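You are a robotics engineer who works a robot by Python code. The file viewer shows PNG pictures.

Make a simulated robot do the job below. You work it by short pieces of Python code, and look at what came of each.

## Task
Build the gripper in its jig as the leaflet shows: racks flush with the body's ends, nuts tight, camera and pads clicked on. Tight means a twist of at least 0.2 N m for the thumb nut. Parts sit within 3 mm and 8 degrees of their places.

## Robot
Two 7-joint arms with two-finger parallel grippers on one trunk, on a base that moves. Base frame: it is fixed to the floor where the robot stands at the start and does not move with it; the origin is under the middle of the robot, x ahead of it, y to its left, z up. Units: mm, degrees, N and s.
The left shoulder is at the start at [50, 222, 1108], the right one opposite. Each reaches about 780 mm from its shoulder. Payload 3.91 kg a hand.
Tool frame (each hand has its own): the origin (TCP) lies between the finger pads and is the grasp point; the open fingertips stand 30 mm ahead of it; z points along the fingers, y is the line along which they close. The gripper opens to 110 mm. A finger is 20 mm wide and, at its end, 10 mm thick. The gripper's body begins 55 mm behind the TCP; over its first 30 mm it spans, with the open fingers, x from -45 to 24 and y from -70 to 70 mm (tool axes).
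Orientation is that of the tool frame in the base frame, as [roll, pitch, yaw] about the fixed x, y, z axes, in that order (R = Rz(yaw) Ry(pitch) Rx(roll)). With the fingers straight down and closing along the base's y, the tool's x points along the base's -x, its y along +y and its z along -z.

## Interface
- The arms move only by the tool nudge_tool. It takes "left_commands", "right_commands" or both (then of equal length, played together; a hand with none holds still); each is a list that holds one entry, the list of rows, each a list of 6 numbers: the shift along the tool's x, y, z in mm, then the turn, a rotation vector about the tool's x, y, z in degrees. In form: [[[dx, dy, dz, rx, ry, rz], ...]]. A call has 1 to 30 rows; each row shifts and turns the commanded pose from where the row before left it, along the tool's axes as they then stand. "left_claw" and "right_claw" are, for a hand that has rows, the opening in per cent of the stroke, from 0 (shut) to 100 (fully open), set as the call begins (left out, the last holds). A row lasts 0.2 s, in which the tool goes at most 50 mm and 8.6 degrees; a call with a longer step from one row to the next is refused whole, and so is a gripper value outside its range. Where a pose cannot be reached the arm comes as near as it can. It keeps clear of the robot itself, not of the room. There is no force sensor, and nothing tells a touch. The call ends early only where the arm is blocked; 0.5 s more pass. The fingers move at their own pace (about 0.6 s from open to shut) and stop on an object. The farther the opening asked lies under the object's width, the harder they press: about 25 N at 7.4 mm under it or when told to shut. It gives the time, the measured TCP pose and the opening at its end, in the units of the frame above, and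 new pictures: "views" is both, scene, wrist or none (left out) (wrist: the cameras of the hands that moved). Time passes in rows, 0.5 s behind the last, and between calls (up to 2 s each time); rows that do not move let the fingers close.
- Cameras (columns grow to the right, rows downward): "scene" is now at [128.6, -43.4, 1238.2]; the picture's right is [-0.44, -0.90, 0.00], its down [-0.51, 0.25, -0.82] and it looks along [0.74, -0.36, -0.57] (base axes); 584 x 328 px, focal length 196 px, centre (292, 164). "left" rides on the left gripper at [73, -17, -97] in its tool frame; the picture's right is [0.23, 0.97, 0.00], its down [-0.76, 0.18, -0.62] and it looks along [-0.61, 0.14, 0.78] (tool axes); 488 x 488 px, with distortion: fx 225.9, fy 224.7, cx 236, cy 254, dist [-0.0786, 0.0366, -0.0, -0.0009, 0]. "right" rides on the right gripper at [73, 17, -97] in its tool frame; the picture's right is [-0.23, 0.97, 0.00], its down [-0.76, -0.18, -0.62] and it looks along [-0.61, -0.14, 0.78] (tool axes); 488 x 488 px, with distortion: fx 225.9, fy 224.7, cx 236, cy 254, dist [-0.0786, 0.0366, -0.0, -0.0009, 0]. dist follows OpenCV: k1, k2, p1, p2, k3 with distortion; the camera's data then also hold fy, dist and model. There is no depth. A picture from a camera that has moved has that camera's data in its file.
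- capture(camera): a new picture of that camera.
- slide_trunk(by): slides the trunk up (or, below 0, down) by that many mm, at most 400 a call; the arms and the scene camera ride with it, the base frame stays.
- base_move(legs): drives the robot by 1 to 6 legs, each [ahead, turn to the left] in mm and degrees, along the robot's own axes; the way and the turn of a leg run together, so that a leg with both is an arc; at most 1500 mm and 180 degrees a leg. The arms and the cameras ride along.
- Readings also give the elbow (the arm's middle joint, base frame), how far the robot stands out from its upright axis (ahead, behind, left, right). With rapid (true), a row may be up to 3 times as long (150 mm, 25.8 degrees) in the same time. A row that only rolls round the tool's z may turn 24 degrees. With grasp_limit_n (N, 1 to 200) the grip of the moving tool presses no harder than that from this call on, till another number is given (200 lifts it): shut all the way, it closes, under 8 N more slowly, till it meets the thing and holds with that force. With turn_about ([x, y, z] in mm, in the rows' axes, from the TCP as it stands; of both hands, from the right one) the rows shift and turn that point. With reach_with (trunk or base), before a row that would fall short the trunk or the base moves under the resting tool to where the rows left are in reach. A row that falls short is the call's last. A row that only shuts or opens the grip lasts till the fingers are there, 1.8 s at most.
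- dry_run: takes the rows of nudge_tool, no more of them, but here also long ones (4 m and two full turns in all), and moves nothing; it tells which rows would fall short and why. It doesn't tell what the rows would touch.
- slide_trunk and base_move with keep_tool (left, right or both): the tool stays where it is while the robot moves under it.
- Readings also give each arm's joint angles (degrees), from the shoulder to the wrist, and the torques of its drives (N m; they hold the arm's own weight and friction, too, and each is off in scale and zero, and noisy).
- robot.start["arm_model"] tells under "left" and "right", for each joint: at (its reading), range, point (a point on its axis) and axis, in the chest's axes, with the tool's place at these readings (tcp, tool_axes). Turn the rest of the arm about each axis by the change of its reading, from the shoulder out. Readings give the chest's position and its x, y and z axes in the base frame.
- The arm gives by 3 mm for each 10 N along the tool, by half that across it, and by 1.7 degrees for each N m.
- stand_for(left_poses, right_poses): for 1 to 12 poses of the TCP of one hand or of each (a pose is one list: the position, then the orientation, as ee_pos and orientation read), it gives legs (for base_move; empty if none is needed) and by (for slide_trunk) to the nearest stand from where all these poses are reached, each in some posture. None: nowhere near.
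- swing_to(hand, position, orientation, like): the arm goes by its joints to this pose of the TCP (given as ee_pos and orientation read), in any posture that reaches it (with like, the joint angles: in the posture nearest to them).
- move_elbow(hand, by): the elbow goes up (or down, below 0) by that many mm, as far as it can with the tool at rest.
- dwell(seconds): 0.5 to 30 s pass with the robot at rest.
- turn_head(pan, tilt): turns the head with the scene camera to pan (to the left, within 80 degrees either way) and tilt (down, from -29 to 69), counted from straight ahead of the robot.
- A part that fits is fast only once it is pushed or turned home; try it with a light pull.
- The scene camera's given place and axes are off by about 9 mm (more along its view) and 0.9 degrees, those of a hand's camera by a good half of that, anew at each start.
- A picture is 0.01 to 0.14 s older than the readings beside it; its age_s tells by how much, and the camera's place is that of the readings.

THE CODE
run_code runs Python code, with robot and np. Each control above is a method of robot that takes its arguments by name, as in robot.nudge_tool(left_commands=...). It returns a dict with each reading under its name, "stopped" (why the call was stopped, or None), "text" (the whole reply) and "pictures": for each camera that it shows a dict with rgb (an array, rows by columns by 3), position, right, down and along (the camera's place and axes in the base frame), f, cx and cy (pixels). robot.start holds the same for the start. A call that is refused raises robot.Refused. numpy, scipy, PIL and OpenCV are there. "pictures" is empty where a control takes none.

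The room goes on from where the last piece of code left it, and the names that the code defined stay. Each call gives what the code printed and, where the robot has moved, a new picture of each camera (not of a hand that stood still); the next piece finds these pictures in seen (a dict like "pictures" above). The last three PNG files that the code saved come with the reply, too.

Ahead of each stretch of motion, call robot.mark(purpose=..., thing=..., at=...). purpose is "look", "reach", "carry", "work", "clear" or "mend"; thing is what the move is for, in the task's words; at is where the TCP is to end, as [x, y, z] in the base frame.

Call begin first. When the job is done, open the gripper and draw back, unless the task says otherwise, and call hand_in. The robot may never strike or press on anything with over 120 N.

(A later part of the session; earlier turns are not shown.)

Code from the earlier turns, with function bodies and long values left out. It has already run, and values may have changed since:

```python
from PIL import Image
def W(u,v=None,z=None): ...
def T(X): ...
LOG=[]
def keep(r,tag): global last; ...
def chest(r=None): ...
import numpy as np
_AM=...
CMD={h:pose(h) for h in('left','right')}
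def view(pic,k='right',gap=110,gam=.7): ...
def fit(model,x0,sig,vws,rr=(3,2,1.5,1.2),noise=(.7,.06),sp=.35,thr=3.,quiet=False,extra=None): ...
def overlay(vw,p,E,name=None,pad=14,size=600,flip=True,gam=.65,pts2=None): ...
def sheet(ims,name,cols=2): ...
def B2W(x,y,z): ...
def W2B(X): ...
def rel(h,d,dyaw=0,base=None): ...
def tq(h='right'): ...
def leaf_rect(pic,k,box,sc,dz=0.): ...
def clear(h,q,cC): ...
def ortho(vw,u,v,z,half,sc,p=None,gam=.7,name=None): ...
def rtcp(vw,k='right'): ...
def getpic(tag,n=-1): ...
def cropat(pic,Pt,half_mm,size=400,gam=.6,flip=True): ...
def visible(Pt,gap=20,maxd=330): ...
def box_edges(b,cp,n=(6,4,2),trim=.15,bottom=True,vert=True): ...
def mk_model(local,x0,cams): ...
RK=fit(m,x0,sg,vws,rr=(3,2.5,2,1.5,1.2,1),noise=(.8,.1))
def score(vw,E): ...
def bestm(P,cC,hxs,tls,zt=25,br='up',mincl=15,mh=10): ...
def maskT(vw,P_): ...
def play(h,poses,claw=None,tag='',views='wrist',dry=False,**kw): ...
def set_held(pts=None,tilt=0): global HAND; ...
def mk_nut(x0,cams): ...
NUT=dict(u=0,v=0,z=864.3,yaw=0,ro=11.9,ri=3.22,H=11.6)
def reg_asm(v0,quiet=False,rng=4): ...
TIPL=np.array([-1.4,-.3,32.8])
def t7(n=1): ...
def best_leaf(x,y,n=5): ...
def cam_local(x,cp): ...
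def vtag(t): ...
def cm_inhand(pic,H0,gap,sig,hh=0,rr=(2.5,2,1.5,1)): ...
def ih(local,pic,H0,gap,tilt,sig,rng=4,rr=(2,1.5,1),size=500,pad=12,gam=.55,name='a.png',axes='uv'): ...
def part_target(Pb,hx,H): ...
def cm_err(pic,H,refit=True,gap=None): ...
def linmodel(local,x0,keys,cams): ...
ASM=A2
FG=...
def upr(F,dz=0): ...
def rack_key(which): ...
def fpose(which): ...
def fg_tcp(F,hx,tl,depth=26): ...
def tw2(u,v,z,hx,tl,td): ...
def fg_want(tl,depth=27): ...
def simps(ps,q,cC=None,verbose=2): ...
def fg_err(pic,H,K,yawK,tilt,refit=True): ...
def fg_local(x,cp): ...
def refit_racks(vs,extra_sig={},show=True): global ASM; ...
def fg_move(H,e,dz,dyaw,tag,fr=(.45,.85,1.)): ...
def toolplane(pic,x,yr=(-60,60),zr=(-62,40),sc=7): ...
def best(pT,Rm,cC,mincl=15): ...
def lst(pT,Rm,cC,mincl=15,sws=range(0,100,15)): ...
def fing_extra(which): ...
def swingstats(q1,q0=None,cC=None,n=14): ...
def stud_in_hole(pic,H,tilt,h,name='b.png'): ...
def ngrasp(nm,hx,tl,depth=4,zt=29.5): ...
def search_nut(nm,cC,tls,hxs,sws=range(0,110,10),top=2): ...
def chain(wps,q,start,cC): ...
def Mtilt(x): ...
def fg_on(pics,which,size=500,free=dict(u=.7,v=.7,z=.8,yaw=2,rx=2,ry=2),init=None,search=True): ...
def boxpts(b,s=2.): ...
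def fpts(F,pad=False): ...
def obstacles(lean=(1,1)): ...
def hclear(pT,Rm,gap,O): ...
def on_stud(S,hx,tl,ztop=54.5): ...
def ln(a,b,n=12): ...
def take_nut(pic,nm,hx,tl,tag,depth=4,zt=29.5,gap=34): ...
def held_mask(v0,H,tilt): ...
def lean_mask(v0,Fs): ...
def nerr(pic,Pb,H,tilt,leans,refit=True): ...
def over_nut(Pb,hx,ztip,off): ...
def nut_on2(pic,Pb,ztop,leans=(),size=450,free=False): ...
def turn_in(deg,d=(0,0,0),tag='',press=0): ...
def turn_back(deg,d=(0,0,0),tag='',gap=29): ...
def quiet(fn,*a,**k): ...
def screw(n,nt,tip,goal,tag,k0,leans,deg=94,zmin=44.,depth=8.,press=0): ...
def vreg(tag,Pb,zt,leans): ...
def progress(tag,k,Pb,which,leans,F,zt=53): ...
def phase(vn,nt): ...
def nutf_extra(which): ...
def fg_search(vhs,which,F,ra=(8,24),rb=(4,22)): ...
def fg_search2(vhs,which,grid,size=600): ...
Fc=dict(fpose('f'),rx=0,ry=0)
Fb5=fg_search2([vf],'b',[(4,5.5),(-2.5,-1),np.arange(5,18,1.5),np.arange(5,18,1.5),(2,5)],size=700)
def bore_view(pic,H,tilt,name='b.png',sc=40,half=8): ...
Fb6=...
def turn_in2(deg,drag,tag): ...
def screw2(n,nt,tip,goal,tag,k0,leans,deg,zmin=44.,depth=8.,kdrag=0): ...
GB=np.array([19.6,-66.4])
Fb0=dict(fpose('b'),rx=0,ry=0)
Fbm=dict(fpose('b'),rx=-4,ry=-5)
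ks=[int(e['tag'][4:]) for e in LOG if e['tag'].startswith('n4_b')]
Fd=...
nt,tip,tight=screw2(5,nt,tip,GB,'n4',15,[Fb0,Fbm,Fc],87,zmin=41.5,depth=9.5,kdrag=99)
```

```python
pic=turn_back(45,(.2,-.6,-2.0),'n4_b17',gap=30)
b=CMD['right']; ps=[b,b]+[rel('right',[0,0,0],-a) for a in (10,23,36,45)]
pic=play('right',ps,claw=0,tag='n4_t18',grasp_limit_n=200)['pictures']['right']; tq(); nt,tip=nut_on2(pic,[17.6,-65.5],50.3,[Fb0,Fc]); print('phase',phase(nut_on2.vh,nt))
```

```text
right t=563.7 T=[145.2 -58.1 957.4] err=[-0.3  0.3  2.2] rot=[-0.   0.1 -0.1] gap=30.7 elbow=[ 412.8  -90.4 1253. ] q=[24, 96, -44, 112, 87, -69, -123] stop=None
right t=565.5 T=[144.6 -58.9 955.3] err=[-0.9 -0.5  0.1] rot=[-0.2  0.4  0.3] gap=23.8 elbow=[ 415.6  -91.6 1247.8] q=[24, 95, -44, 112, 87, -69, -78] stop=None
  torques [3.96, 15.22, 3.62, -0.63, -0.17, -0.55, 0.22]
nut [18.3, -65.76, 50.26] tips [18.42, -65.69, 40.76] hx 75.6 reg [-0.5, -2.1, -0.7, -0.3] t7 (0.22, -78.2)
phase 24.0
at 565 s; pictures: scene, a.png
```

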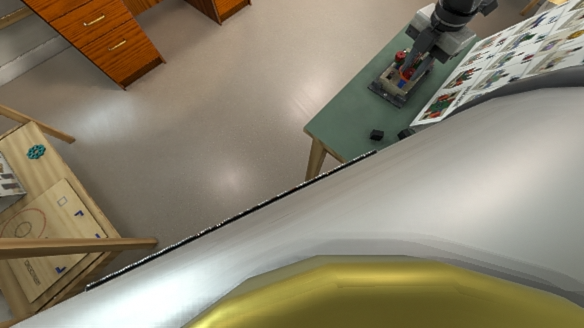

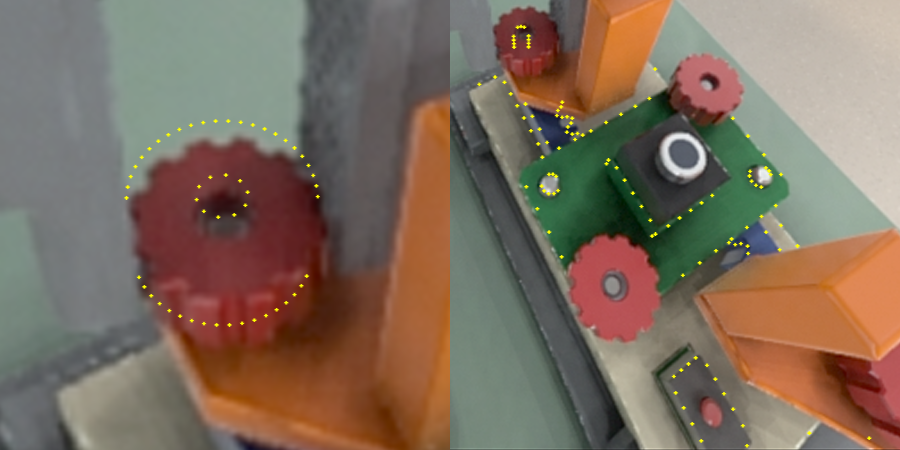

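```python
def nut_locate(vn,guess,z=50.4,rng=3.5):
    o=T(B2W(guess[0],guess[1],z)); N0=dict(NUT,u=o[0],v=o[1],z=o[2]); m=mk_nut(N0,[T(vn['p']['position'])]); gs=np.arange(-rng,rng+.1,.7)
    _,a,b=max((score(vn,m(dict(N0,u=o[0]+a,v=o[1]+b))),a,b) for a in gs for b in gs)
    N=fit(m,dict(N0,u=o[0]+a,v=o[1]+b),dict(u=1,v=1,z=.15),[vn],rr=(1.5,1.2,1),noise=None,quiet=True); return W2B(W(N['u'],N['v'],N['z']))
def lobe_img(vn,nt,size=450):
    o=T(B2W(*nt)); im=ortho(vn,o[0],o[1],o[2],15,size/30,gam=.6); return im
ims=[]
for tg_,g_ in (('n3_t15',[-18,65.5]),('n3_t16',[-17.5,64]),('n3_t17',[-17.6,63]),('n4_t16',[19.5,-65]),('n4_t17',[17.5,-65.5]),('n4_t18',[18,-63.5])):
    vn,_=vreg(tg_,g_,50.4,[Fb0,Fc]); n_=nut_locate(vn,g_); print(tg_,n_.round(2),phase(vn,n_)); ims.append(lobe_img(vn,n_))
sheet(ims,'a.png',3)
```

```text
n3_t15 [-17.5  64.5  50.4] 22.8
n3_t16 [-17.9  63.9  50.4] 23.3
n3_t17 [-17.7  62.5  50.4] 16.7
n4_t16 [ 19.2 -65.2  50.4] 1.9
n4_t17 [ 17.3 -66.2  50.4] 5.0
n4_t18 [ 19.2 -62.8  50.4] 27.4
at 565 s; pictures: a.png
```

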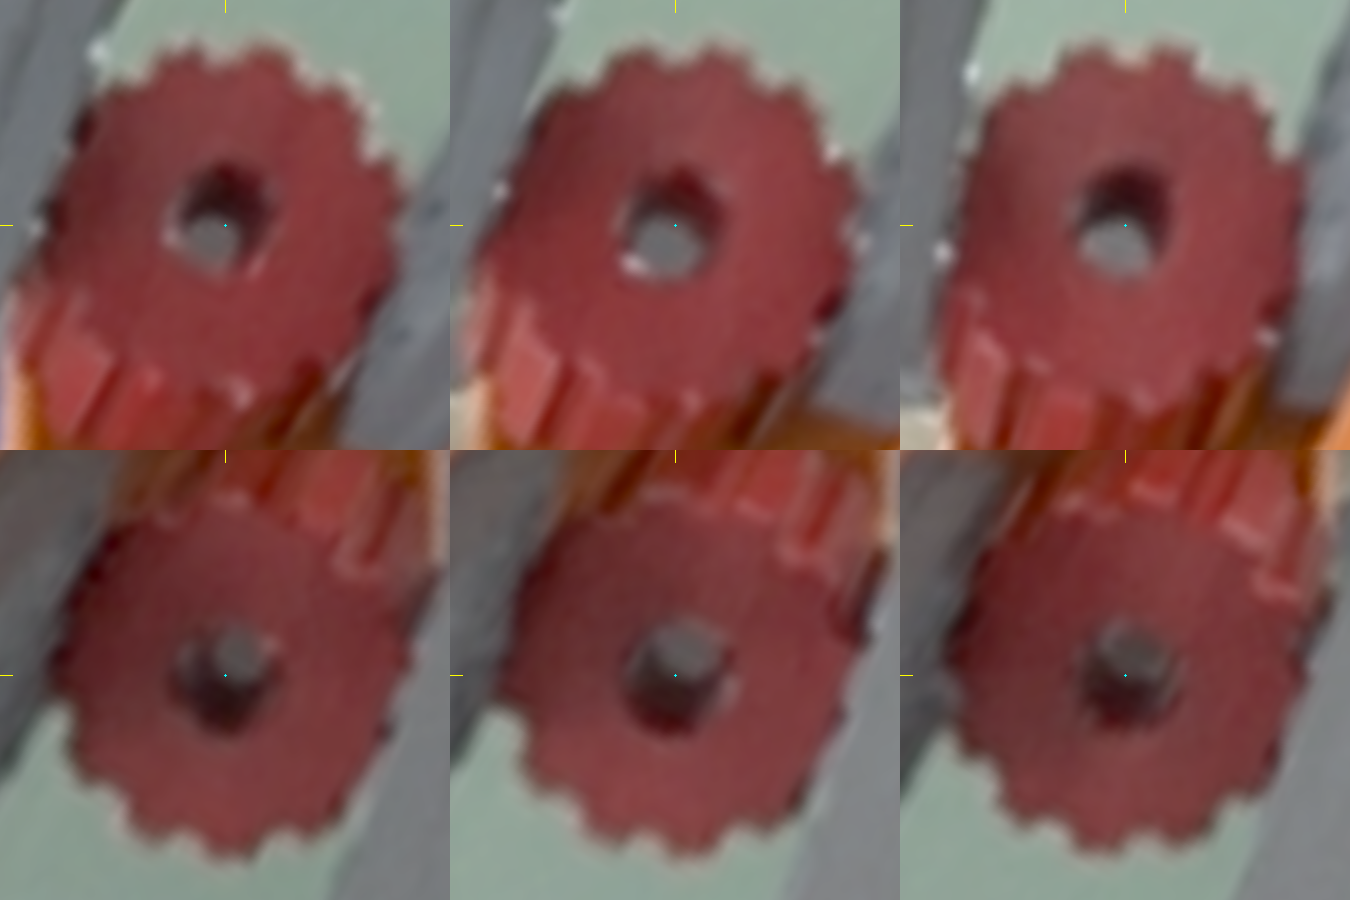

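```python
pic=turn_back(20,(.6,2.2,0),'n4_b18',gap=30)
vn,_=vreg('n4_b18',[19.2,-62.8],50.4,[Fb0,Fc]); n_=nut_locate(vn,[19.2,-62.8]); print('open',n_.round(2),phase(vn,n_)); ims=[lobe_img(vn,n_)]
b=CMD['right']; ps=[b,b]+[rel('right',[0,0,0],-a) for a in (7,14,20)]
pic=play('right',ps,claw=0,tag='n4_t19',grasp_limit_n=200)['pictures']['right']; tq()
vn,_=vreg('n4_t19',n_,50.4,[Fb0,Fc]); n_=nut_locate(vn,n_); tp,Rt=rtcp(vn); print('twisted',n_.round(2),phase(vn,n_),'tips',W2B(tp+Rt@TIPL)); ims+=[lobe_img(vn,n_)]; sheet(ims,'a.png')
```

```text
right t=566.5 T=[147.2 -54.8 956.6] err=[1.2 1.4 1.4] rot=[-0.2  0.1 -0.1] gap=29.3 elbow=[ 415.3  -89.5 1248.8] q=[23, 96, -44, 112, 87, -69, -98] stop=None
open [ 18.4 -63.1  50.4] 4.0
right t=568.2 T=[145.1 -57.  957.1] err=[-1.  -0.8  1.9] rot=[0.1 0.5 0.4] gap=23.6 elbow=[ 413.9  -91.8 1252.3] q=[23, 96, -44, 112, 87, -69, -78] stop=None
  torques [3.63, 16.02, 3.3, -0.22, -0.11, -0.38, 0.18]
twisted [ 17.5 -62.9  50.4] 29.2 tips [ 16.9 -64.1  40.3]
at 568 s; pictures: scene, a.png
```

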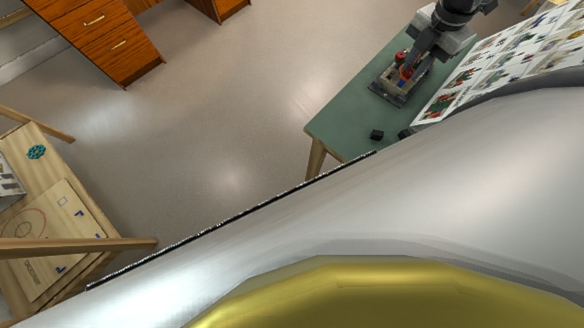

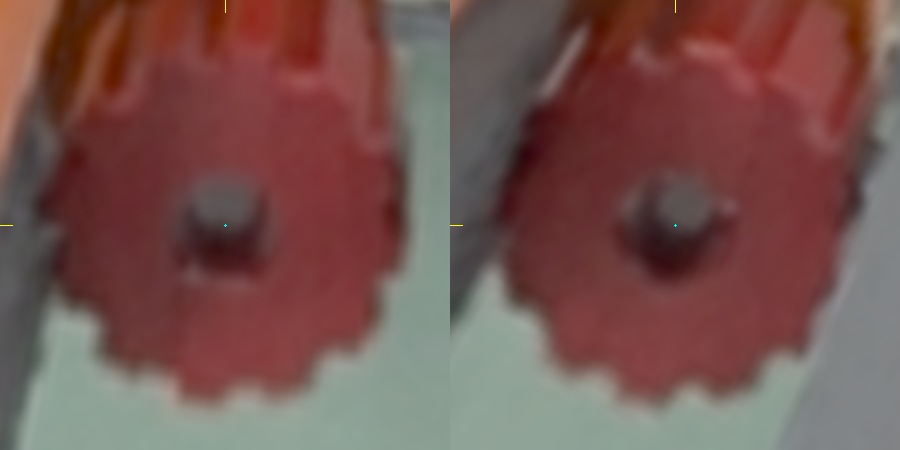

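```python
ps=[rel('right',[.5,-.3,0],1.5),rel('right',[1.4,-1.9,0],3),rel('right',[2.0,-3.3,0],3.2)]
pic=play('right',ps,tag='n4_slide')['pictures']['right']; tq()
def both_fingers(tags,size=500,grid=[np.arange(-3,3.1,1.5),np.arange(-4.5,4.6,1.5),[0],[0],(-4,0,4)],which='bf',extra_mask=None):
    vs_=[]
    for t_ in tags:
        e_=[e for e in LOG if e['tag']==t_ and e['cam']=='right'][-1]; v0=view(e_['p'],gap=e_['r']['right_finger_gap'])
        if extra_mask: extra_mask(v0)
        m0=v0['m'].copy(); vh=reg_asm(lean_mask(v0,[dict(fpose(w),rx=0,ry=0) for w in 'bf']),quiet=True); vs_.append(dict(vh,m=m0))
    ims=[]; out={}
    for w in which:
        k=rack_key(w)[0]; vv=[maskT(dict(v,m=v['m'].copy()),[T(B2W(k[0]+12*np.cos(a),k[1]+12*np.sin(a),c)) for a in np.arange(12)*np.pi/6 for c in(37,51)]) for v in vs_]
        F=quiet(fg_search2,vv,w,grid,size); ims+=fg_on.imgs; p=W2B(W(F['u'],F['v'],F['z'])); U=W2B(W(*(np.array([F['u'],F['v'],F['z']])+Mtilt(F)@[FG['ux'],FG['uy'],FG['H']])))
        print(w,'hole',p.round(2).tolist(),'yaw',round(F['yaw']-ASM['yaw'],1),'tilt',round(F['rx'],1),round(F['ry'],1),'upright top',U.round(2).tolist()); out[w]=F
    sheet(ims,'a.png',len(tags) if len(tags)>1 else 2); both_fingers.vs=vs_; return out
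FF=both_fingers(['n4_slide']); vn=both_fingers.vs[0]; print(nut_locate(vn,[19.6,-66]).round(2),nut_locate(vn,[-18.5,66]).round(2))
```

```text
right t=569.1 T=[146.7 -59.3 956.5] err=[-1.4  0.2  1.3] rot=[0.3 0.3 0. ] gap=23.5 elbow=[ 416.2  -92.2 1255.1] q=[23, 96, -44, 113, 87, -68, -81] stop=None
  torques [3.4, 14.69, 3.1, 0.78, 0.28, -0.29, 0.13]
b hole [20.85, -65.21, 33.35] yaw 89.7 tilt 0.7 1.7 upright top [2.71, -38.44, 91.8]
f hole [-16.06, 65.72, 34.67] yaw -94.5 tilt 0.1 1.1 upright top [2.86, 36.75, 91.82]
[ 20.8 -64.7  50.3] [-16.2  64.8  50.4]
at 569 s; pictures: scene, right, a.png
```

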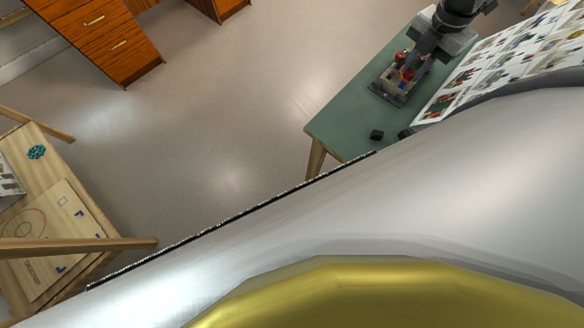

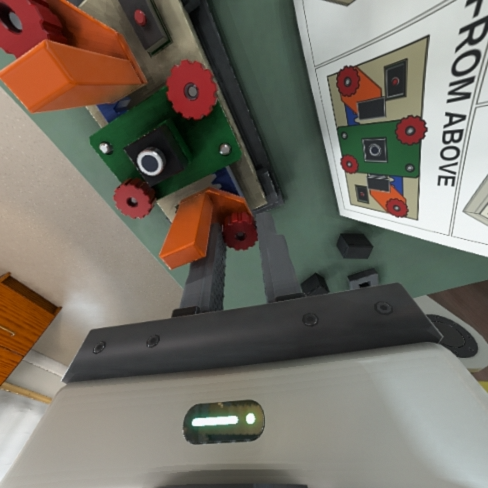

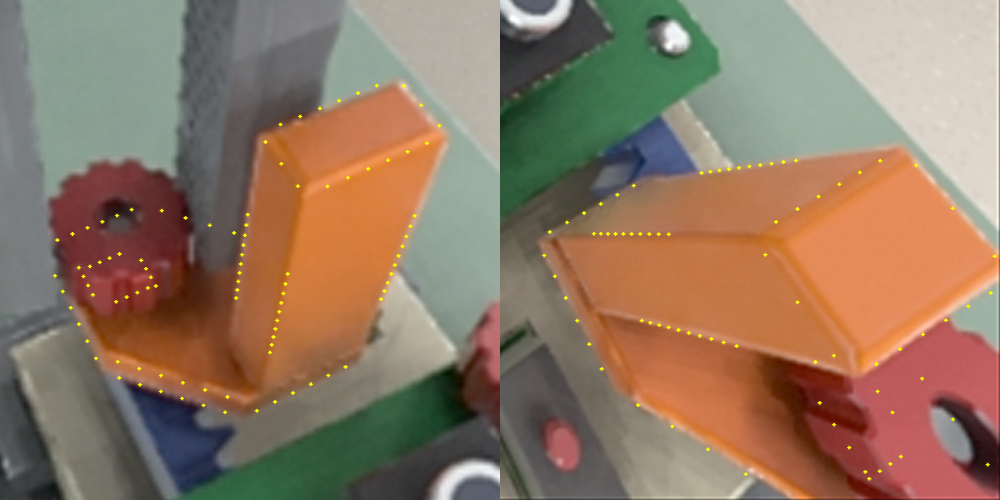

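```python
for P_ in ([175,-210,865],[235,-165,865]): print(sorted([(d,t) for t,d,_ in visible(P_)])[:14])
ims=[cropat(getpic(t),P_,28,400,gam=.45) for t,P_ in [('cm_at',[175,-210,865]),('cm_pre',[175,-210,865]),('fB_mid',[175,-210,865]),('fB_in2',[175,-210,865]),('cm_pre',[235,-165,865]),('fB_in2',[235,-165,865]),('fB_off',[235,-165,865]),('n4_t19',[235,-165,865])]]
sheet(ims,'a.png',4)
print(best_leaf(345,45,8))
Image.fromarray(leaf_rect(getpic('fB_off'),'right',(285,10,405,85),10)).save('b.png'); Image.fromarray(leaf_rect(getpic('fB_in2'),'right',(175,10,275,100),10)).save('c.png')
```

```text
[(176, 'cm_at'), (177, 'cm_grip'), (194, 'n1_pre'), (203, 'cm_pre'), (209, 'cm_up'), (249, 'bo_mid'), (249, 'fB_mid'), (253, 'base7'), (257, 'w1'), (263, 'rkL_up'), (279, 'fB_in2'), (281, 'fB_in1'), (286, 'fB_s1'), (293, 'n4_b4')]
[(163, 'n1_at'), (163, 'n1_grip'), (188, 'n1_pre'), (209, 'rkR_at'), (209, 'rkR_grip'), (241, 'bo_mid'), (241, 'rkR_pre'), (244, 'base7'), (248, 'rkL_up'), (259, 'fB_in2'), (263, 'sp1_in1'), (266, 'fB_s1'), (267, 'w1'), (269, 'sp1_hover')]
[(np.float64(1.79), 'pin_in1', 'right'), (np.float64(1.75), 'pin_h3', 'right'), (np.float64(1.75), 'pin_h2', 'right'), (np.float64(1.59), 'motor_rel', 'right'), (np.float64(1.59), 'motor_in2', 'right'), (np.float64(1.57), 'pin_hover', 'right'), (np.float64(1.45), 'motor_in1', 'right'), (np.float64(1.44), 'fB_in2', 'right')]
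at 569 s; pictures: a.png, b.png, c.png
```

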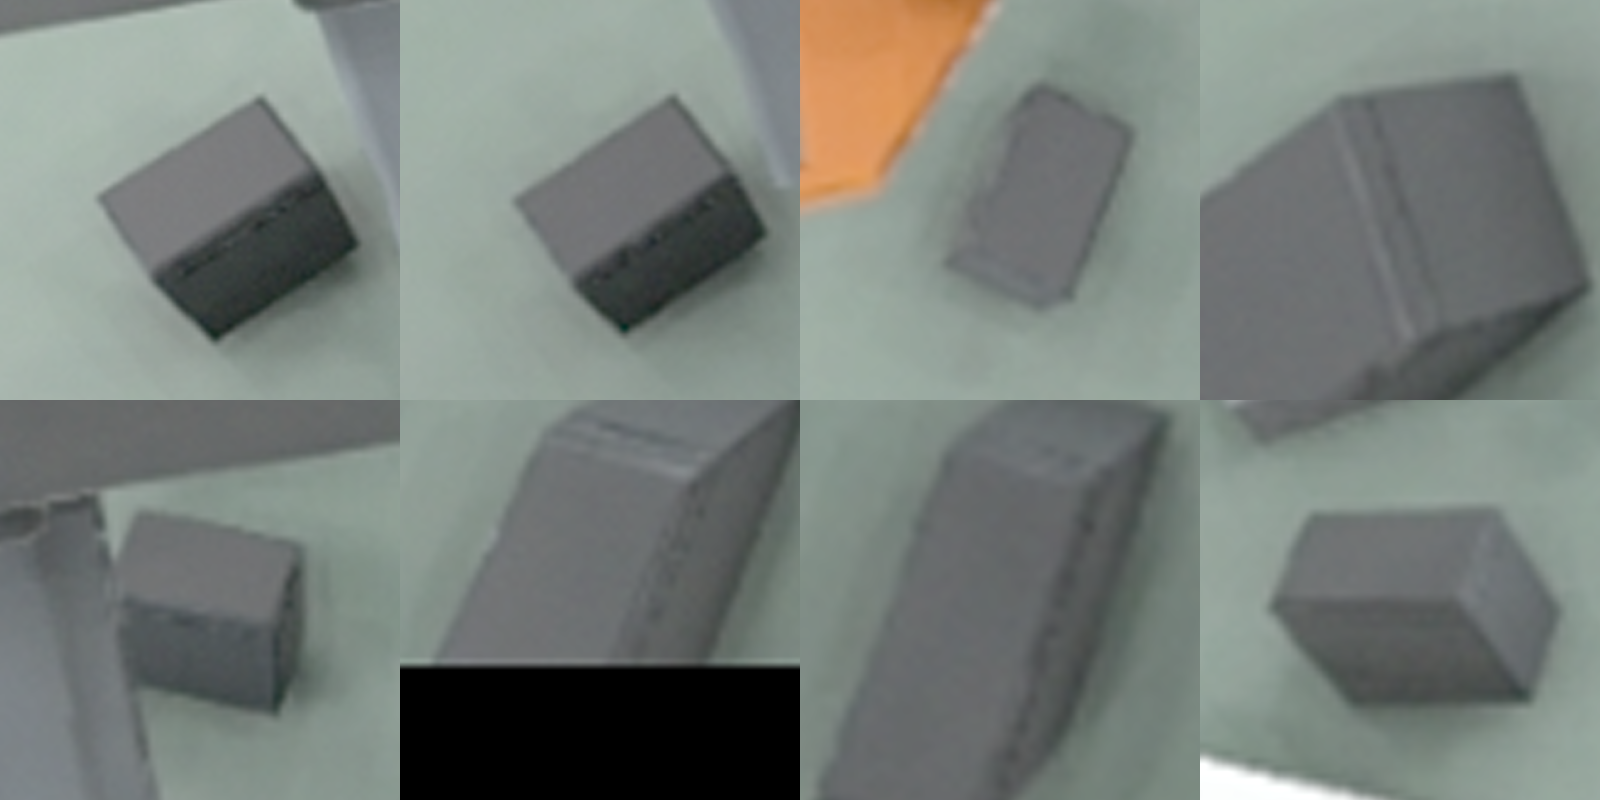

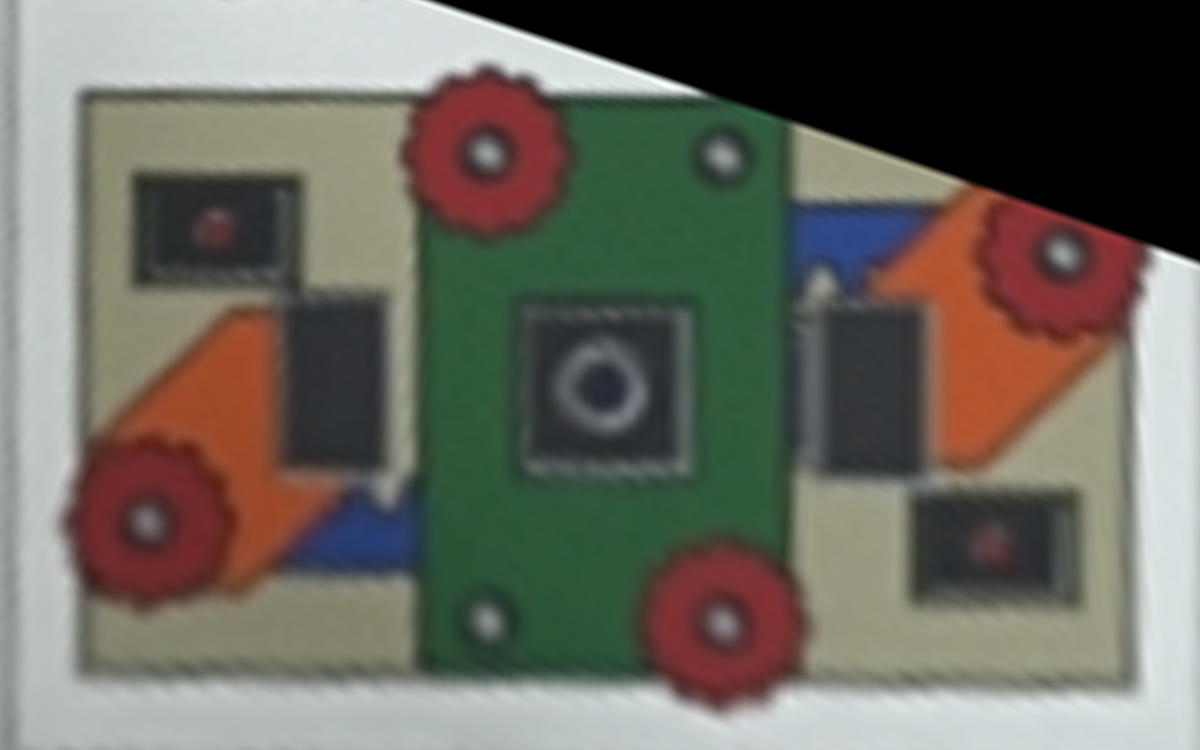

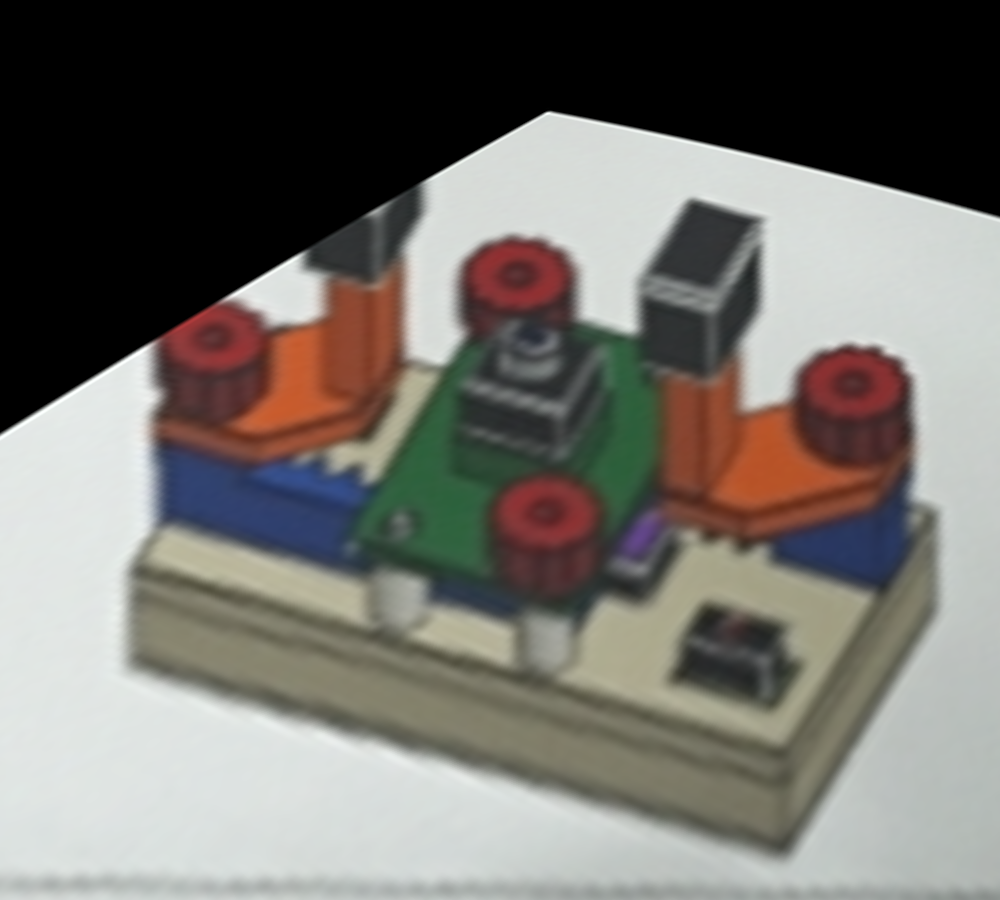

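```python
print(visible((175,-210,865),maxd=260))
print(visible((235,-165,865),maxd=260))
ims=[cropat(getpic(t),(175,-210,865),35,400) for t in ['cm_at','cm_pre','fB_mid','n1_pre','base7','fB_in2']]
sheet(ims,'a.png',3)
ims=[cropat(getpic(t),(235,-165,865),35,400) for t in ['n1_at','n1_pre','cm_pre','base7','n4_t19','fB_m1']]
sheet(ims,'b.png',3)
print([e['tag'] for e in LOG if e['cam']=='right'])
```

```text
[('w1', 257, [239, -290, 1101]), ('base7', 253, [226, -166, 1109]), ('bo_mid', 249, [215, -158, 1105]), ('n1_pre', 194, [299, -288, 992]), ('cm_pre', 203, [223, -295, 1043]), ('cm_at', 176, [223, -298, 1009]), ('cm_grip', 177, [223, -299, 1011]), ('cm_up', 209, [222, -298, 1048]), ('fB_mid', 249, [121, -208, 1108])]
[('rkR_pre', 241, [74, -123, 1040]), ('rkR_at', 209, [74, -120, 990]), ('rkR_grip', 209, [74, -120, 991]), ('rkL_up', 248, [224, -125, 1109]), ('base7', 244, [226, -166, 1109]), ('bo_mid', 241, [215, -158, 1105]), ('n1_pre', 188, [299, -288, 992]), ('n1_at', 163, [299, -279, 961]), ('n1_grip', 163, [299, -279, 961]), ('fB_in2', 259, [190, -48, 1092])]
['start', 'look_body', 'w1', 'motor_pre', 'motor_at', 'motor_at2', 'motor_grip', 'motor_hover', 'motor_in1', 'motor_in2', 'motor_rel', 'motor_up', 'over1', 'pin_pre', 'pin_pre2', 'pin_at', 'pin_grip', 'pin_hover', 'pin_h2', 'pin_h3', 'pin_in1', 'pin_in2', 'pin_up', 'turn1', 'sw1_pre', 'sw1_at', 'sw1_grip', 'sw1_hover', 'sw1_servo', 'sw1_servo', 'sw1_servo', 'sw1_servo', 'sw1_in1', 'sw1_rel', 'sw2_pre', 'sw2_at', 'sw2_grip', 'sw2_hover', 'sw2_servo', 'sw2_dwell', 'sw2_in1', 'sw2_rel', 'sw2_up', 'sp1_pre', 'sp1_at', 'sp1_grip', 'sp1_hover', 'sp1_in1', 'sp1_in2', 'sp1_rel', 'sp1_up', 'sp2_pre', 'sp2_at', 'sp2_grip', 'sp2_hover', 'sp2_in1', 'sp2_in2', 'sp2_rel', 'sp2_up', 'base5', 'base6', 'sp3_pre', 'sp3_at',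 'sp3_grip', 'sp3_hover', 'sp3_in1', 'sp3_in2', 'sp3_rel', 'sp4_pre', 'sp4_at', 'sp4_grip', 'leaf_top', 'turn2', 'sp4_hover', 'sp4_in1', 'sp4_in2', 'sp4_rel', 'rkR_pre', 'rkR_at', 'rkR_grip', 'rkR_hover', 'rkR_s1', 'rkR_in1', 'rkR_in2', 'rkR_in3', 'rkR_rel', 'rkL_pre', 'rkL_at', 'rkL_grip', 'rkL_hover', 'rkL_s1', 'rkL_s2', 'rkL_in1', 'rkL_in2', 'rkL_in3', 'rkL_rel', 'rkL_up', 'base7', 'bo_pre', 'bo_at', 'bo_grip', 'bo_hover', 'bo_mid', 'bo_hover', 'bo_s1', 'bo_in1', 'bo_in2', 'bo_rel', 'n1_pre', 'n1_at', 'n1_grip', 'n1_hover', 'n1_s1', 'n1_in1', 'n1_in2', 'n1_in3', 'n1_up', 'n1_g2', 'n1_t1', 'n1_t2', 'n1_pull', 'n1_b1', 'n1_t3', 'n1_b2', 'n1_t4', 'n1_t4b', 'n1_t5', 'n1_t5b', 'n1_low', 'n1_off', 'n1_t6', 'n1_t6b', 'n1_g7', 'n1_t7', 'n1_t8', 'n1_done', 'turn3', 'n2_pre', 'n2_at', 'n2_grip', 'n2_hover', 'n2_s1', 'n2_in1', 'n2_in2', 'n2_now', 'n2_in3', 'n2_wb', 'n2_t1', 'n2_t1b', 'n2_t2', 'n2_t2b', 'n2_t3', 'n2_t3b', 'n2_t4', 'n2_t4b', 'n2_t5', 'n2_g6', 'n2_t6', 'cm_pre', 'cm_at', 'cm_grip', 'cm_up', 'cm_hover', 'cm_s1', 'cm_in1', 'cm_in2', 'cm_in3', 'cm_in4', 'cm_in5', 'cm_in6', 'cm_pull', 'cm_off', 'fB_pre', 'fB_at', 'fB_grip', 'fB_mid', 'fB_hover', 'fB_s1', 'fB_in1', 'fB_in2', 'fB_off', 'base8', 'fL_sw', 'fL_at', 'fL_grip', 'fL_hover', 'fL_s1', 'fL_s2', 'fL_in1', 'fL_in2', 'fL_off', 'n3_top', 'n3_pre', 'n3_at', 'n3_grip', 'n3_hover', 'n3_s1', 'n3_in1', 'n3_in2', 'n3_in3', 'n3_wb', 'n3_t1', 'n3_b1', 'n3_t2', 'n3_b2', 'n3_t3', 'n3_b3', 'n3_t4', 'n3_b4', 'n3_t5', 'n3_b5', 'n3_t6', 'n3_b6', 'n3_t7', 'n3_b7', 'n3_t8', 'n3_b8', 'n3_t9', 'n3_b9', 'n3_t10', 'n3_b10', 'n3_t11', 'n3_b11', 'n3_t12', 'n3_b12', 'n3_t13', 'n3_b13', 'n3_t14', 'n3_b14', 'n3_t15', 'n3_b15', 'n3_t16', 'n3_b16', 'n3_t17', 'fB_m1', 'fB_m3', 'fB_m3b', 'fB_m4', 'n4_top', 'n4_pre', 'n4_at', 'n4_grip', 'n4_hover',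 'n4_s1', 'n4_in1', 'n4_in2', 'n4_in3', 'n4_wb', 'n4_t1', 'n4_b1', 'n4_t2', 'n4_b2', 'n4_t3', 'n4_b3', 'n4_t4', 'n4_b4', 'n4_t5', 'n4_b5', 'n4_t6', 'n4_b6', 'n4_t7', 'n4_b7', 'n4_t8', 'n4_b8', 'n4_t9', 'n4_b9', 'n4_t10', 'n4_b10', 'n4_t11', 'n4_b11', 'n4_t12', 'n4_b12', 'n4_t13', 'n4_b13', 'n4_t14', 'n4_b14', 'n4_t15', 'n4_b15', 'n4_t16', 'n4_b16', 'n4_t17', 'n4_b17', 'n4_t18', 'n4_b18', 'n4_t19', 'n4_slide']
at 569 s; pictures: a.png, b.png
```

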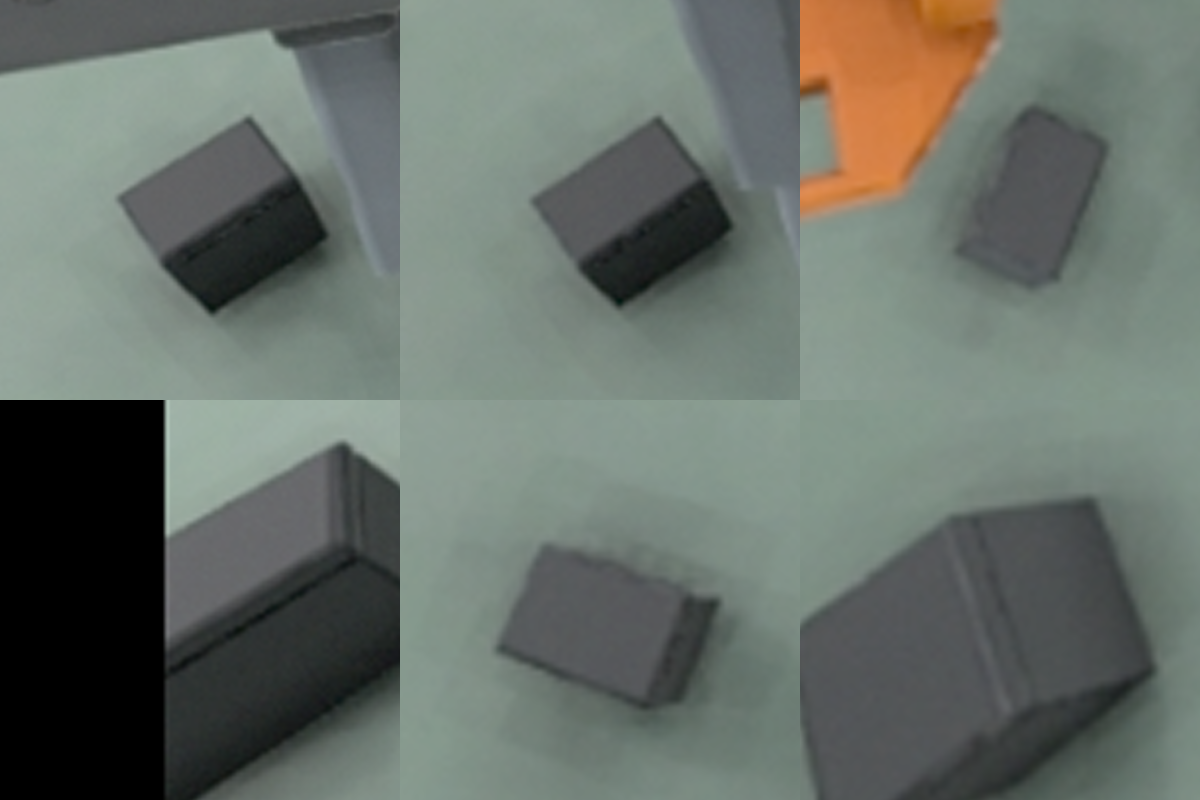

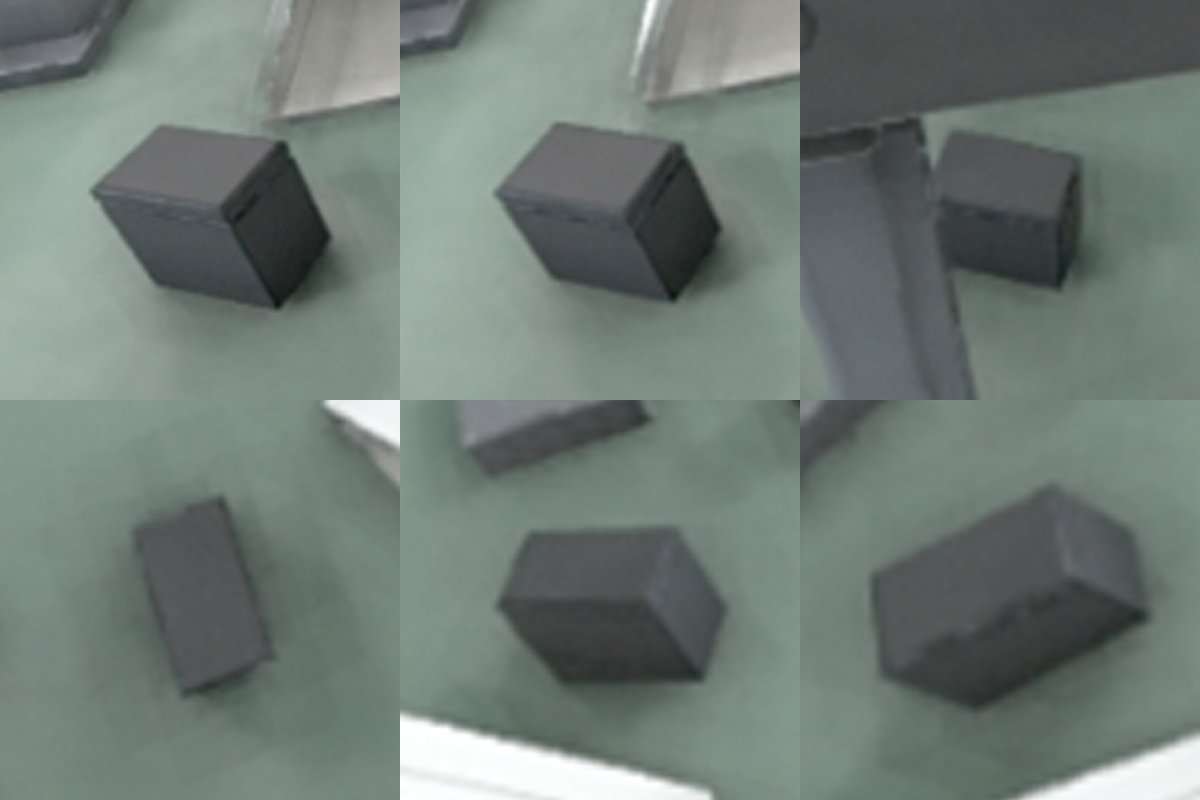

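```python
def pad_local(x,cp):
    b=(-x['a'],x['a'],-x['b'],x['b'],-x['h'],0); return box_edges(b,cp,n=(8,5,5),trim=.15),[]
def pad_search(vs,x0,du=6,st=1.5,yaws=range(0,180,6)):
    best_=[]
    for yw in yaws:
        x=dict(x0,yaw=yw); m=mk_model(pad_local,x,[T(v['p']['position']) for v in vs])
        for a in np.arange(-du,du+.1,st):
            for b in np.arange(-du,du+.1,st):
                y=dict(x,u=x0['u']+a,v=x0['v']+b); best_.append((sum(score(v,m(y,i)) for i,v in enumerate(vs)),yw,y['u'],y['v']))
    best_.sort(reverse=True); print(np.round(best_[:3],1).tolist()); _,yw,u,v=best_[0]; return dict(x0,u=u,v=v,yaw=yw)
v1=[vtag(t) for t in ['cm_at','cm_pre','fB_mid','base7']]
P1=pad_search(v1,dict(u=175,v=-210,z=873,yaw=0,a=13,b=8,h=23.7))
v2=[vtag(t) for t in ['n1_at','n1_pre','n4_t19','base7']]
P2=pad_search(v2,dict(u=235,v=-165,z=873,yaw=0,a=13,b=8,h=23.7))
ims=[]
for vs,P_ in((v1,P1),(v2,P2)):
    m=mk_model(pad_local,P_,[T(v['p']['position']) for v in vs]); x=fit(m,P_,dict(u=2,v=2,z=3,yaw=4,a=1.5,b=1.5,h=3),vs,rr=(2.5,2,1.5,1.2)); P_.update(x)
    ims+=[overlay(v,c,m(x,i),None,size=330,pad=8) for i,(v,c) in enumerate(zip(vs,fit.cams))]
sheet(ims,'a.png',4)
```

```text
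[[2269.7, 30.0, 179.5, -213.0], [2240.0, 30.0, 178.0, -213.0], [2155.3, 24.0, 178.0, -213.0]]
[[2351.1, 150.0, 235.0, -165.0], [2228.0, 156.0, 235.0, -165.0], [2059.0, 156.0, 236.5, -165.0]]
u=179.44(0.39) v=-212.17(0.41) z=873.22(0.93) yaw=26.81(0.27) a=13.37(0.10) b=8.31(0.06) h=25.65(0.29)
  n/med [(33, 0.2), (32, 0.17), (48, 0.28), (52, 0.24)] ('dcam', [[0.9, -0.4, 0.7], [-0.8, -0.3, 0.8], [-0.6, 1.1, -1.4], [0.6, -0.5, -0.1]])
u=234.90(0.38) v=-164.66(0.41) z=873.15(0.55) yaw=153.53(0.22) a=13.20(0.07) b=8.49(0.04) h=24.99(0.15)
  n/med [(51, 0.14), (53, 0.15), (53, 0.23), (26, 0.36)] ('dcam', [[-1.1, -0.1, 0.6], [-0.8, -0.4, 0.1], [1.2, 1.2, -0.2], [0.7, -0.7, -0.5]])
at 569 s; pictures: a.png
```

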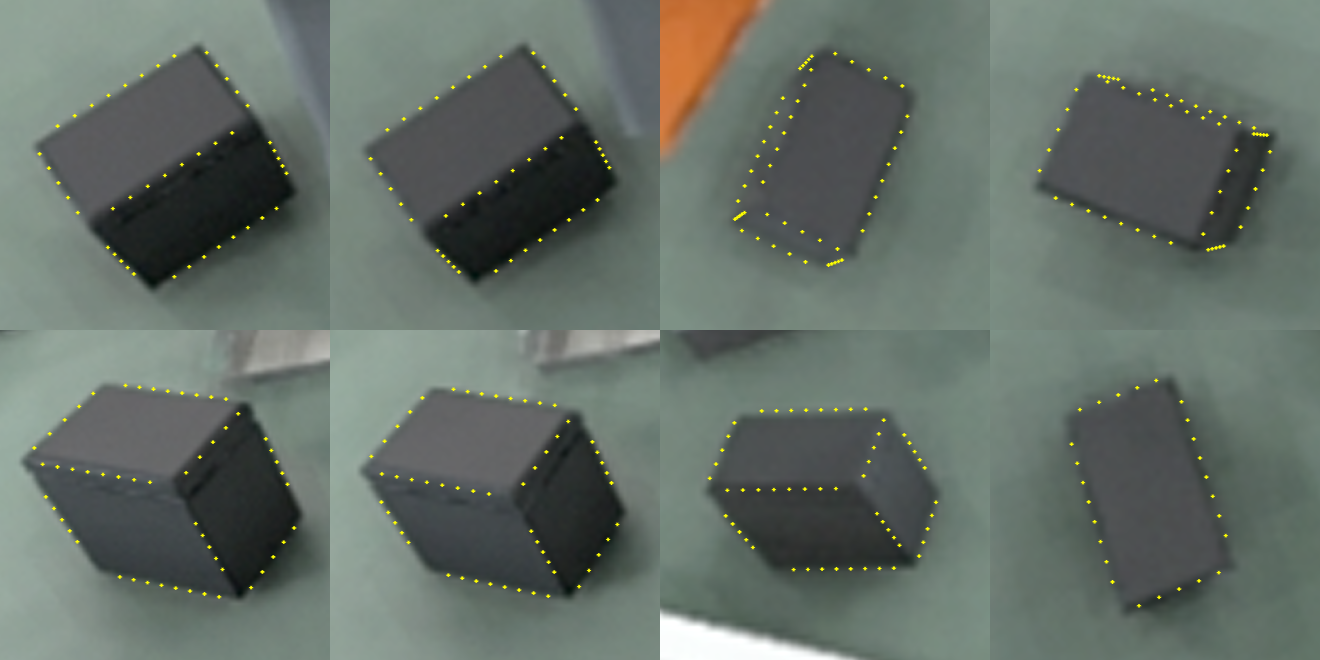

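```python
cC0=chest(); print(T(cC0[0]).round(1), _AM['right']['rg'].tolist())
set_held()
def srch(P,hxs,cC,tls=(-20,-10,0,10,20),zt=20):
    for hx in hxs:
        for tl in tls:
            b=bestm(P,cC,[hx],[tl],zt=zt)
            if b: print('  ',b)
print('pad1'); srch((179.4,-212.2,866),[116.8,-63.2,26.8,-153.2],cC0)
print('pad2'); srch((234.9,-164.7,866),[63.5,-116.5,153.5,-26.5],cC0)
for w,y in(('b',-39.3),('f',39.3)):
    print('target',w); srch(T(B2W(0,y,87)),[0,90,180,-90],cC0)
```

```text
[ 269.2 -592.6 1230.3] [[-66.0, 170.0], [-23.0, 147.0], [-147.0, 147.0], [2.0, 144.0], [-164.0, 164.0], [-115.0, 115.0], [-172.0, 172.0]]
pad1
   (8, 116.8, -10, 30, 52, 66, [-58, 129, -3, 142, 29, -45, -31])
   (13, 116.8, 0, 30, 54, 63, [-52, 129, -6, 137, 49, -32, -52])
   (18, 116.8, 10, 50, 52, 59, [-48, 110, 1, 130, 80, -44, -90])
   (28, 116.8, 20, 70, 28, 56, [79, 85, -116, 122, 90, -64, -107])
   (28, -63.2, -20, 70, 28, 58, [79, 86, -116, 122, 90, -64, 73])
   (18, -63.2, -10, 50, 52, 60, [-48, 110, 1, 130, 79, -44, 90])
   (13, -63.2, 0, 30, 54, 61, [-52, 128, -6, 137, 49, -32, 128])
   (8, -63.2, 10, 30, 52, 64, [-58, 129, -3, 142, 29, -45, 149])
   (2, 26.8, -20, 30, 46, 77, [-64, 144, 9, 130, 78, -45, 31])
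   (8, 26.8, -10, 30, 52, 61, [-58, 137, 3, 134, 64, -38, 35])
   (13, 26.8, 0, 30, 54, 38, [-52, 128, -6, 137, 49, -32, 38])
   (13, 26.8, 10, 20, 52, 21, [-48, 129, -18, 137, 17, -20, 64])
   (15, -153.2, -20, 10, 46, 42, [-48, 129, -27, 135, -39, -19, -68])
   (13, -153.2, -10, 20, 52, 56, [-48, 129, -18, 137, 17, -20, -116])
   (13, -153.2, 0, 30, 54, 71, [-52, 128, -6, 137, 49, -32, -142])
   (8, -153.2, 10, 30, 52, 79, [-58, 137, 3, 134, 64, -38, -145])
   (2, -153.2, 20, 30, 46, 77, [-64, 144, 9, 130, 78, -45, -149])
pad2
   (16, -116.5, 0, 40, 27, 17, [-12, 109, -44, 134, 59, -38, 148])
   (12, -116.5, 10, 50, 45, 27, [-17, 103, -35, 138, 48, -57, 158])
   (9, -116.5, 20, 60, 34, 26, [-56, 97, 5, 139, 42, -75, 163])
target b
   (21, 0, -20, 50, 150, 137, [-45, 121, 14, 94, 109, -75, -8])
   (31, 0, -10, 60, 127, 134, [-35, 111, 10, 100, 102, -72, -7])
   (45, 0, 0, 70, 98, 110, [-11, 101, -7, 105, 96, -70, -8])
   (41, 0, 10, 70, 86, 87, [22, 102, -42, 109, 97, -59, -11])
   (38, 0, 20, 60, 89, 65, [22, 109, -50, 112, 106, -40, -19])
   (30, 90, -20, 60, 125, 110, [-16, 109, -9, 120, 72, -63, -72])
   (37, 90, -10, 60, 127, 109, [-14, 109, -11, 113, 88, -60, -85])
   (45, 90, 0, 70, 98, 109, [-11, 101, -7, 105, 96, -70, -98])
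   (42, 90, 10, 70, 94, 109, [-22, 100, 3, 97, 108, -73, -108])
   (32, 90, 20, 60, 113, 110, [-34, 106, 7, 87, 126, -73, -121])
   (25, 180, -20, 40, 120, 112, [-4, 121, -37, 112, 128, -25, 147])
   (17, 180, -10, 30, 143, 127, [-19, 130, -27, 109, 135, -29, 149])
   (15, 180, 0, 30, 159, 140, [-27, 131, -18, 105, 129, -40, 157])
   (10, 180, 10, 30, 157, 138, [-35, 133, -10, 100, 127, -51, 162])
   (7, 180, 20, 30, 151, 137, [-43, 135, -2, 94, 126, -62, 165])
   (32, -90, -20, 60, 113, 109, [-34, 106, 7, 87, 126, -73, 59])
   (42, -90, -10, 70, 94, 109, [-22, 100, 3, 97, 108, -73, 72])
   (45, -90, 0, 70, 98, 109, [-11, 101, -7, 105, 96, -70, 82])
   (37, -90, 10, 60, 127, 109, [-14, 109, -11, 113, 88, -60, 95])
   (30, -90, 20, 60, 125, 109, [-16, 109, -9, 120, 72, -63, 108])
target f
   (14, 0, -20, 30, 151, 137, [-52, 131, 3, 74, 128, -68, -29])
   (23, 0, -10, 40, 156, 134, [-43, 123, 2, 80, 122, -63, -28])
   (34, 0, 0, 60, 117, 110, [-32, 107, 6, 85, 108, -65, -25])
   (48, 0, 10, 70, 84, 87, [-3, 99, -16, 89, 104, -62, -27])
   (48, 0, 20, 70, 69, 65, [32, 99, -53, 92, 109, -53, -34])
   (47, 90, -20, 70, 91, 109, [-17, 100, -3, 103, 73, -67, -90])
   (42, 90, -10, 70, 94, 109, [-24, 100, 5, 95, 88, -68, -102])
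   (34, 90, 0, 60, 117, 109, [-32, 107, 6, 85, 108, -65, -115])
   (25, 90, 10, 40, 146, 109, [-41, 119, -2, 74, 139, -63, -134])
   (12, 90, 20, 40, 133, 110, [-54, 118, 9, 61, 147, -76, -142])
   (34, 180, -20, 50, 104, 112, [-5, 111, -31, 92, 130, -40, 136])
   (28, 180, -10, 40, 143, 127, [-23, 119, -19, 89, 133, -43, 140])
   (25, 180, 0, 40, 156, 140, [-33, 121, -8, 85, 127, -53, 147])
   (20, 180, 10, 40, 156, 138, [-43, 123, 2, 80, 122, -63, 152])
   (14, 180, 20, 30, 151, 137, [-52, 131, 3, 74, 128, -68, 151])
   (12, -90, -20, 40, 133, 109, [-54, 118, 9, 61, 147, -76, 38])
   (25, -90, -10, 40, 146, 109, [-41, 119, -2, 74, 139, -63, 46])
   (34, -90, 0, 60, 117, 109, [-32, 107, 6, 85, 108, -65, 65])
   (42, -90, 10, 70, 94, 109, [-24, 100, 5, 95, 88, -68, 78])
   (47, -90, 20, 70, 90, 109, [-17, 100, -3, 103, 73, -67, 90])
at 569 s; pictures: none, as the robot has not moved
```

```python
print({k:round(float(v),2) for k,v in ASM.items()}); print({k:round(float(v),2) for k,v in FG.items()}); print({k:round(float(v),2) for k,v in RK.items()})
Uf=T(B2W(0,39.3,88)); Ub=T(B2W(0,-39.3,88))
print(visible(Uf,maxd=140)[:40]); print(visible(Ub,maxd=140)[:40])
```

```text
{'u': 125.32, 'v': 9.03, 'z': 883.64, 'yaw': -0.04, 'hw': 42.06, 'hl': 76.47, 'py': -10.07, 'pw': 10.4, 'pl': 20.17, 'sx': 22.07, 'sy': 55.72, 'sw': 7.33, 'sl': 11.3, 'bz': 24.86, 'bx': 0.06, 'by': 0.13, 'byaw': -0.17, 'bt': 4.3, 'bh': 10.73, 'bo': 13.11, 'so': 6.24, 'bl': 41.38, 'bw': 26.62, 'rb': -76.01, 'rf': 75.8, 'rxb': 26.24, 'rxf': -24.64, 'rz': 1.34, 'lz': 38.24, 'shz': 29.19, 'swz': 11.22}
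{'u': 470.18, 'v': -84.44, 'z': 855.19, 'yaw': -100.11, 'so': 6.11, 'e': 10.1, 'e2': 9.67, 'x5': 14.28, 'x4': 32.02, 'y4': 7.81, 'y3': 31.1, 'x3': 12.41, 'y2': 10.05, 't': 6.63, 'ux': 27.37, 'uy': 20.03, 'ut': 5.03, 'uw': 9.79, 'H': 57.56}
{'u': 56.5, 'v': 143.3, 'z': 849.34, 'yaw': 34.66, 'L': 95.55, 'Wd': 13.65, 'H': 18.42, 'g0': 28.69, 'p': 7.78, 'gb': 1.08, 'gt': 2.95, 'rt': 8.81, 'h0': 0.72, 'hs': 19.55, 'ht0': -1.5, 'ht1': 15.18, 'hz': 25.97, 'ks': 10.01, 'kt': 6.74, 'kw': 6.05, 'kz': 32.09, 'sz': 45.72}
[('sp3_hover', 113, [79, 7, 1066]), ('sp3_in1', 105, [79, 6, 1055]), ('sp3_in2', 81, [79, 7, 1023]), ('rkR_hover', 83, [164, 47, 1046]), ('rkR_s1', 85, [163, 48, 1047]), ('rkR_in1', 76, [161, 48, 1039]), ('rkR_in2', 67, [162, 50, 1027]), ('rkR_in3', 66, [162, 50, 1027]), ('rkR_rel', 66, [162, 50, 1027]), ('n1_hover', 101, [202, 30, 1035]), ('n1_s1', 100, [201, 27, 1034]), ('n1_in1', 98, [201, 26, 1030]), ('n1_in2', 96, [202, 26, 1025]), ('n1_in3', 96, [202, 26, 1025]), ('n1_up', 100, [77, 73, 1055]), ('n1_g2', 100, [78, 73, 1056]), ('n1_t1', 137, [160, -56, 1054]), ('n1_b1', 116, [44, 59, 1054]), ('n1_b2', 117, [43, 61, 1053]), ('n1_t4b', 116, [43, 60, 1052]), ('n1_t5b', 116, [43, 59, 1052]), ('n1_low', 116, [43, 59, 1052]), ('n1_off', 119, [42, 62, 1055]), ('n1_t6b', 118, [42, 61, 1054]), ('n1_g7', 118, [43, 62, 1055]), ('n1_t7', 102, [71, 74, 1054]), ('n1_t8', 93, [91, 76, 1054]), ('n1_done', 107, [92, 78, 1069]), ('n2_wb', 102, [130, 104, 1057]), ('n2_t1', 95, [92, 77, 1056]), ('n2_t1b', 102, [130, 106, 1056]), ('n2_t2', 94, [93, 76, 1056]), ('n2_t2b', 103, [131, 106, 1057]), ('n2_t3', 94, [92, 76, 1055]), ('n2_t3b', 102, [131, 106, 1055]), ('n2_t4', 93, [93, 77, 1054]), ('n2_t4b', 103, [132, 106, 1057]), ('n2_t5', 94, [94, 76, 1056]), ('n2_g6', 101, [78, 7, 1051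]), ('n2_t6', 90, [88, 70, 1050])]
[('motor_up', 120, [86, -64, 1080]), ('pin_hover', 90, [130, -75, 1049]), ('pin_h2', 77, [128, -70, 1037]), ('pin_h3', 76, [128, -72, 1036]), ('pin_in1', 74, [127, -73, 1032]), ('pin_in2', 71, [128, -73, 1029]), ('pin_up', 125, [120, -82, 1085]), ('turn1', 125, [120, -82, 1086]), ('sw2_hover', 44, [130, -35, 1016]), ('sw2_servo', 42, [127, -35, 1013]), ('sw2_dwell', 42, [127, -35, 1014]), ('sw2_up', 113, [117, -62, 1080]), ('sp1_hover', 109, [150, -24, 1078]), ('sp1_in1', 102, [149, -25, 1070]), ('sp1_in2', 81, [151, -25, 1048]), ('sp1_rel', 81, [150, -26, 1048]), ('sp2_hover', 129, [87, 12, 1087]), ('sp2_in1', 120, [88, 9, 1079]), ('sp2_in2', 94, [88, 8, 1049]), ('sp2_rel', 93, [87, 9, 1047]), ('sp3_hover', 111, [79, 7, 1066]), ('sp3_in1', 102, [79, 6, 1055]), ('sp3_in2', 78, [79, 7, 1023]), ('sp3_rel', 78, [78, 6, 1023]), ('rkL_hover', 87, [87, -31, 1050]), ('rkL_s1', 81, [89, -27, 1044]), ('rkL_s2', 79, [88, -27, 1042]), ('rkL_in1', 75, [89, -28, 1037]), ('rkL_in2', 65, [88, -27, 1024]), ('rkL_in3', 64, [88, -28, 1024]), ('rkL_rel', 65, [88, -29, 1025]), ('bo_hover', 112, [109, -31, 1082]), ('bo_s1', 108, [108, -34, 1078]), ('bo_in1', 102, [107, -35, 1072]), ('bo_in2', 91, [107, -33, 1061]), ('bo_rel', 92, [106, -32, 1062]), ('n1_hover', 116, [202, 30, 1035]), ('n1_s1', 114, [201, 27, 1034]), ('n1_in1', 111, [201, 26, 1030]), ('n1_in2', 109, [202, 26, 1025])]
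at 569 s; pictures: none, as the robot has not moved
```

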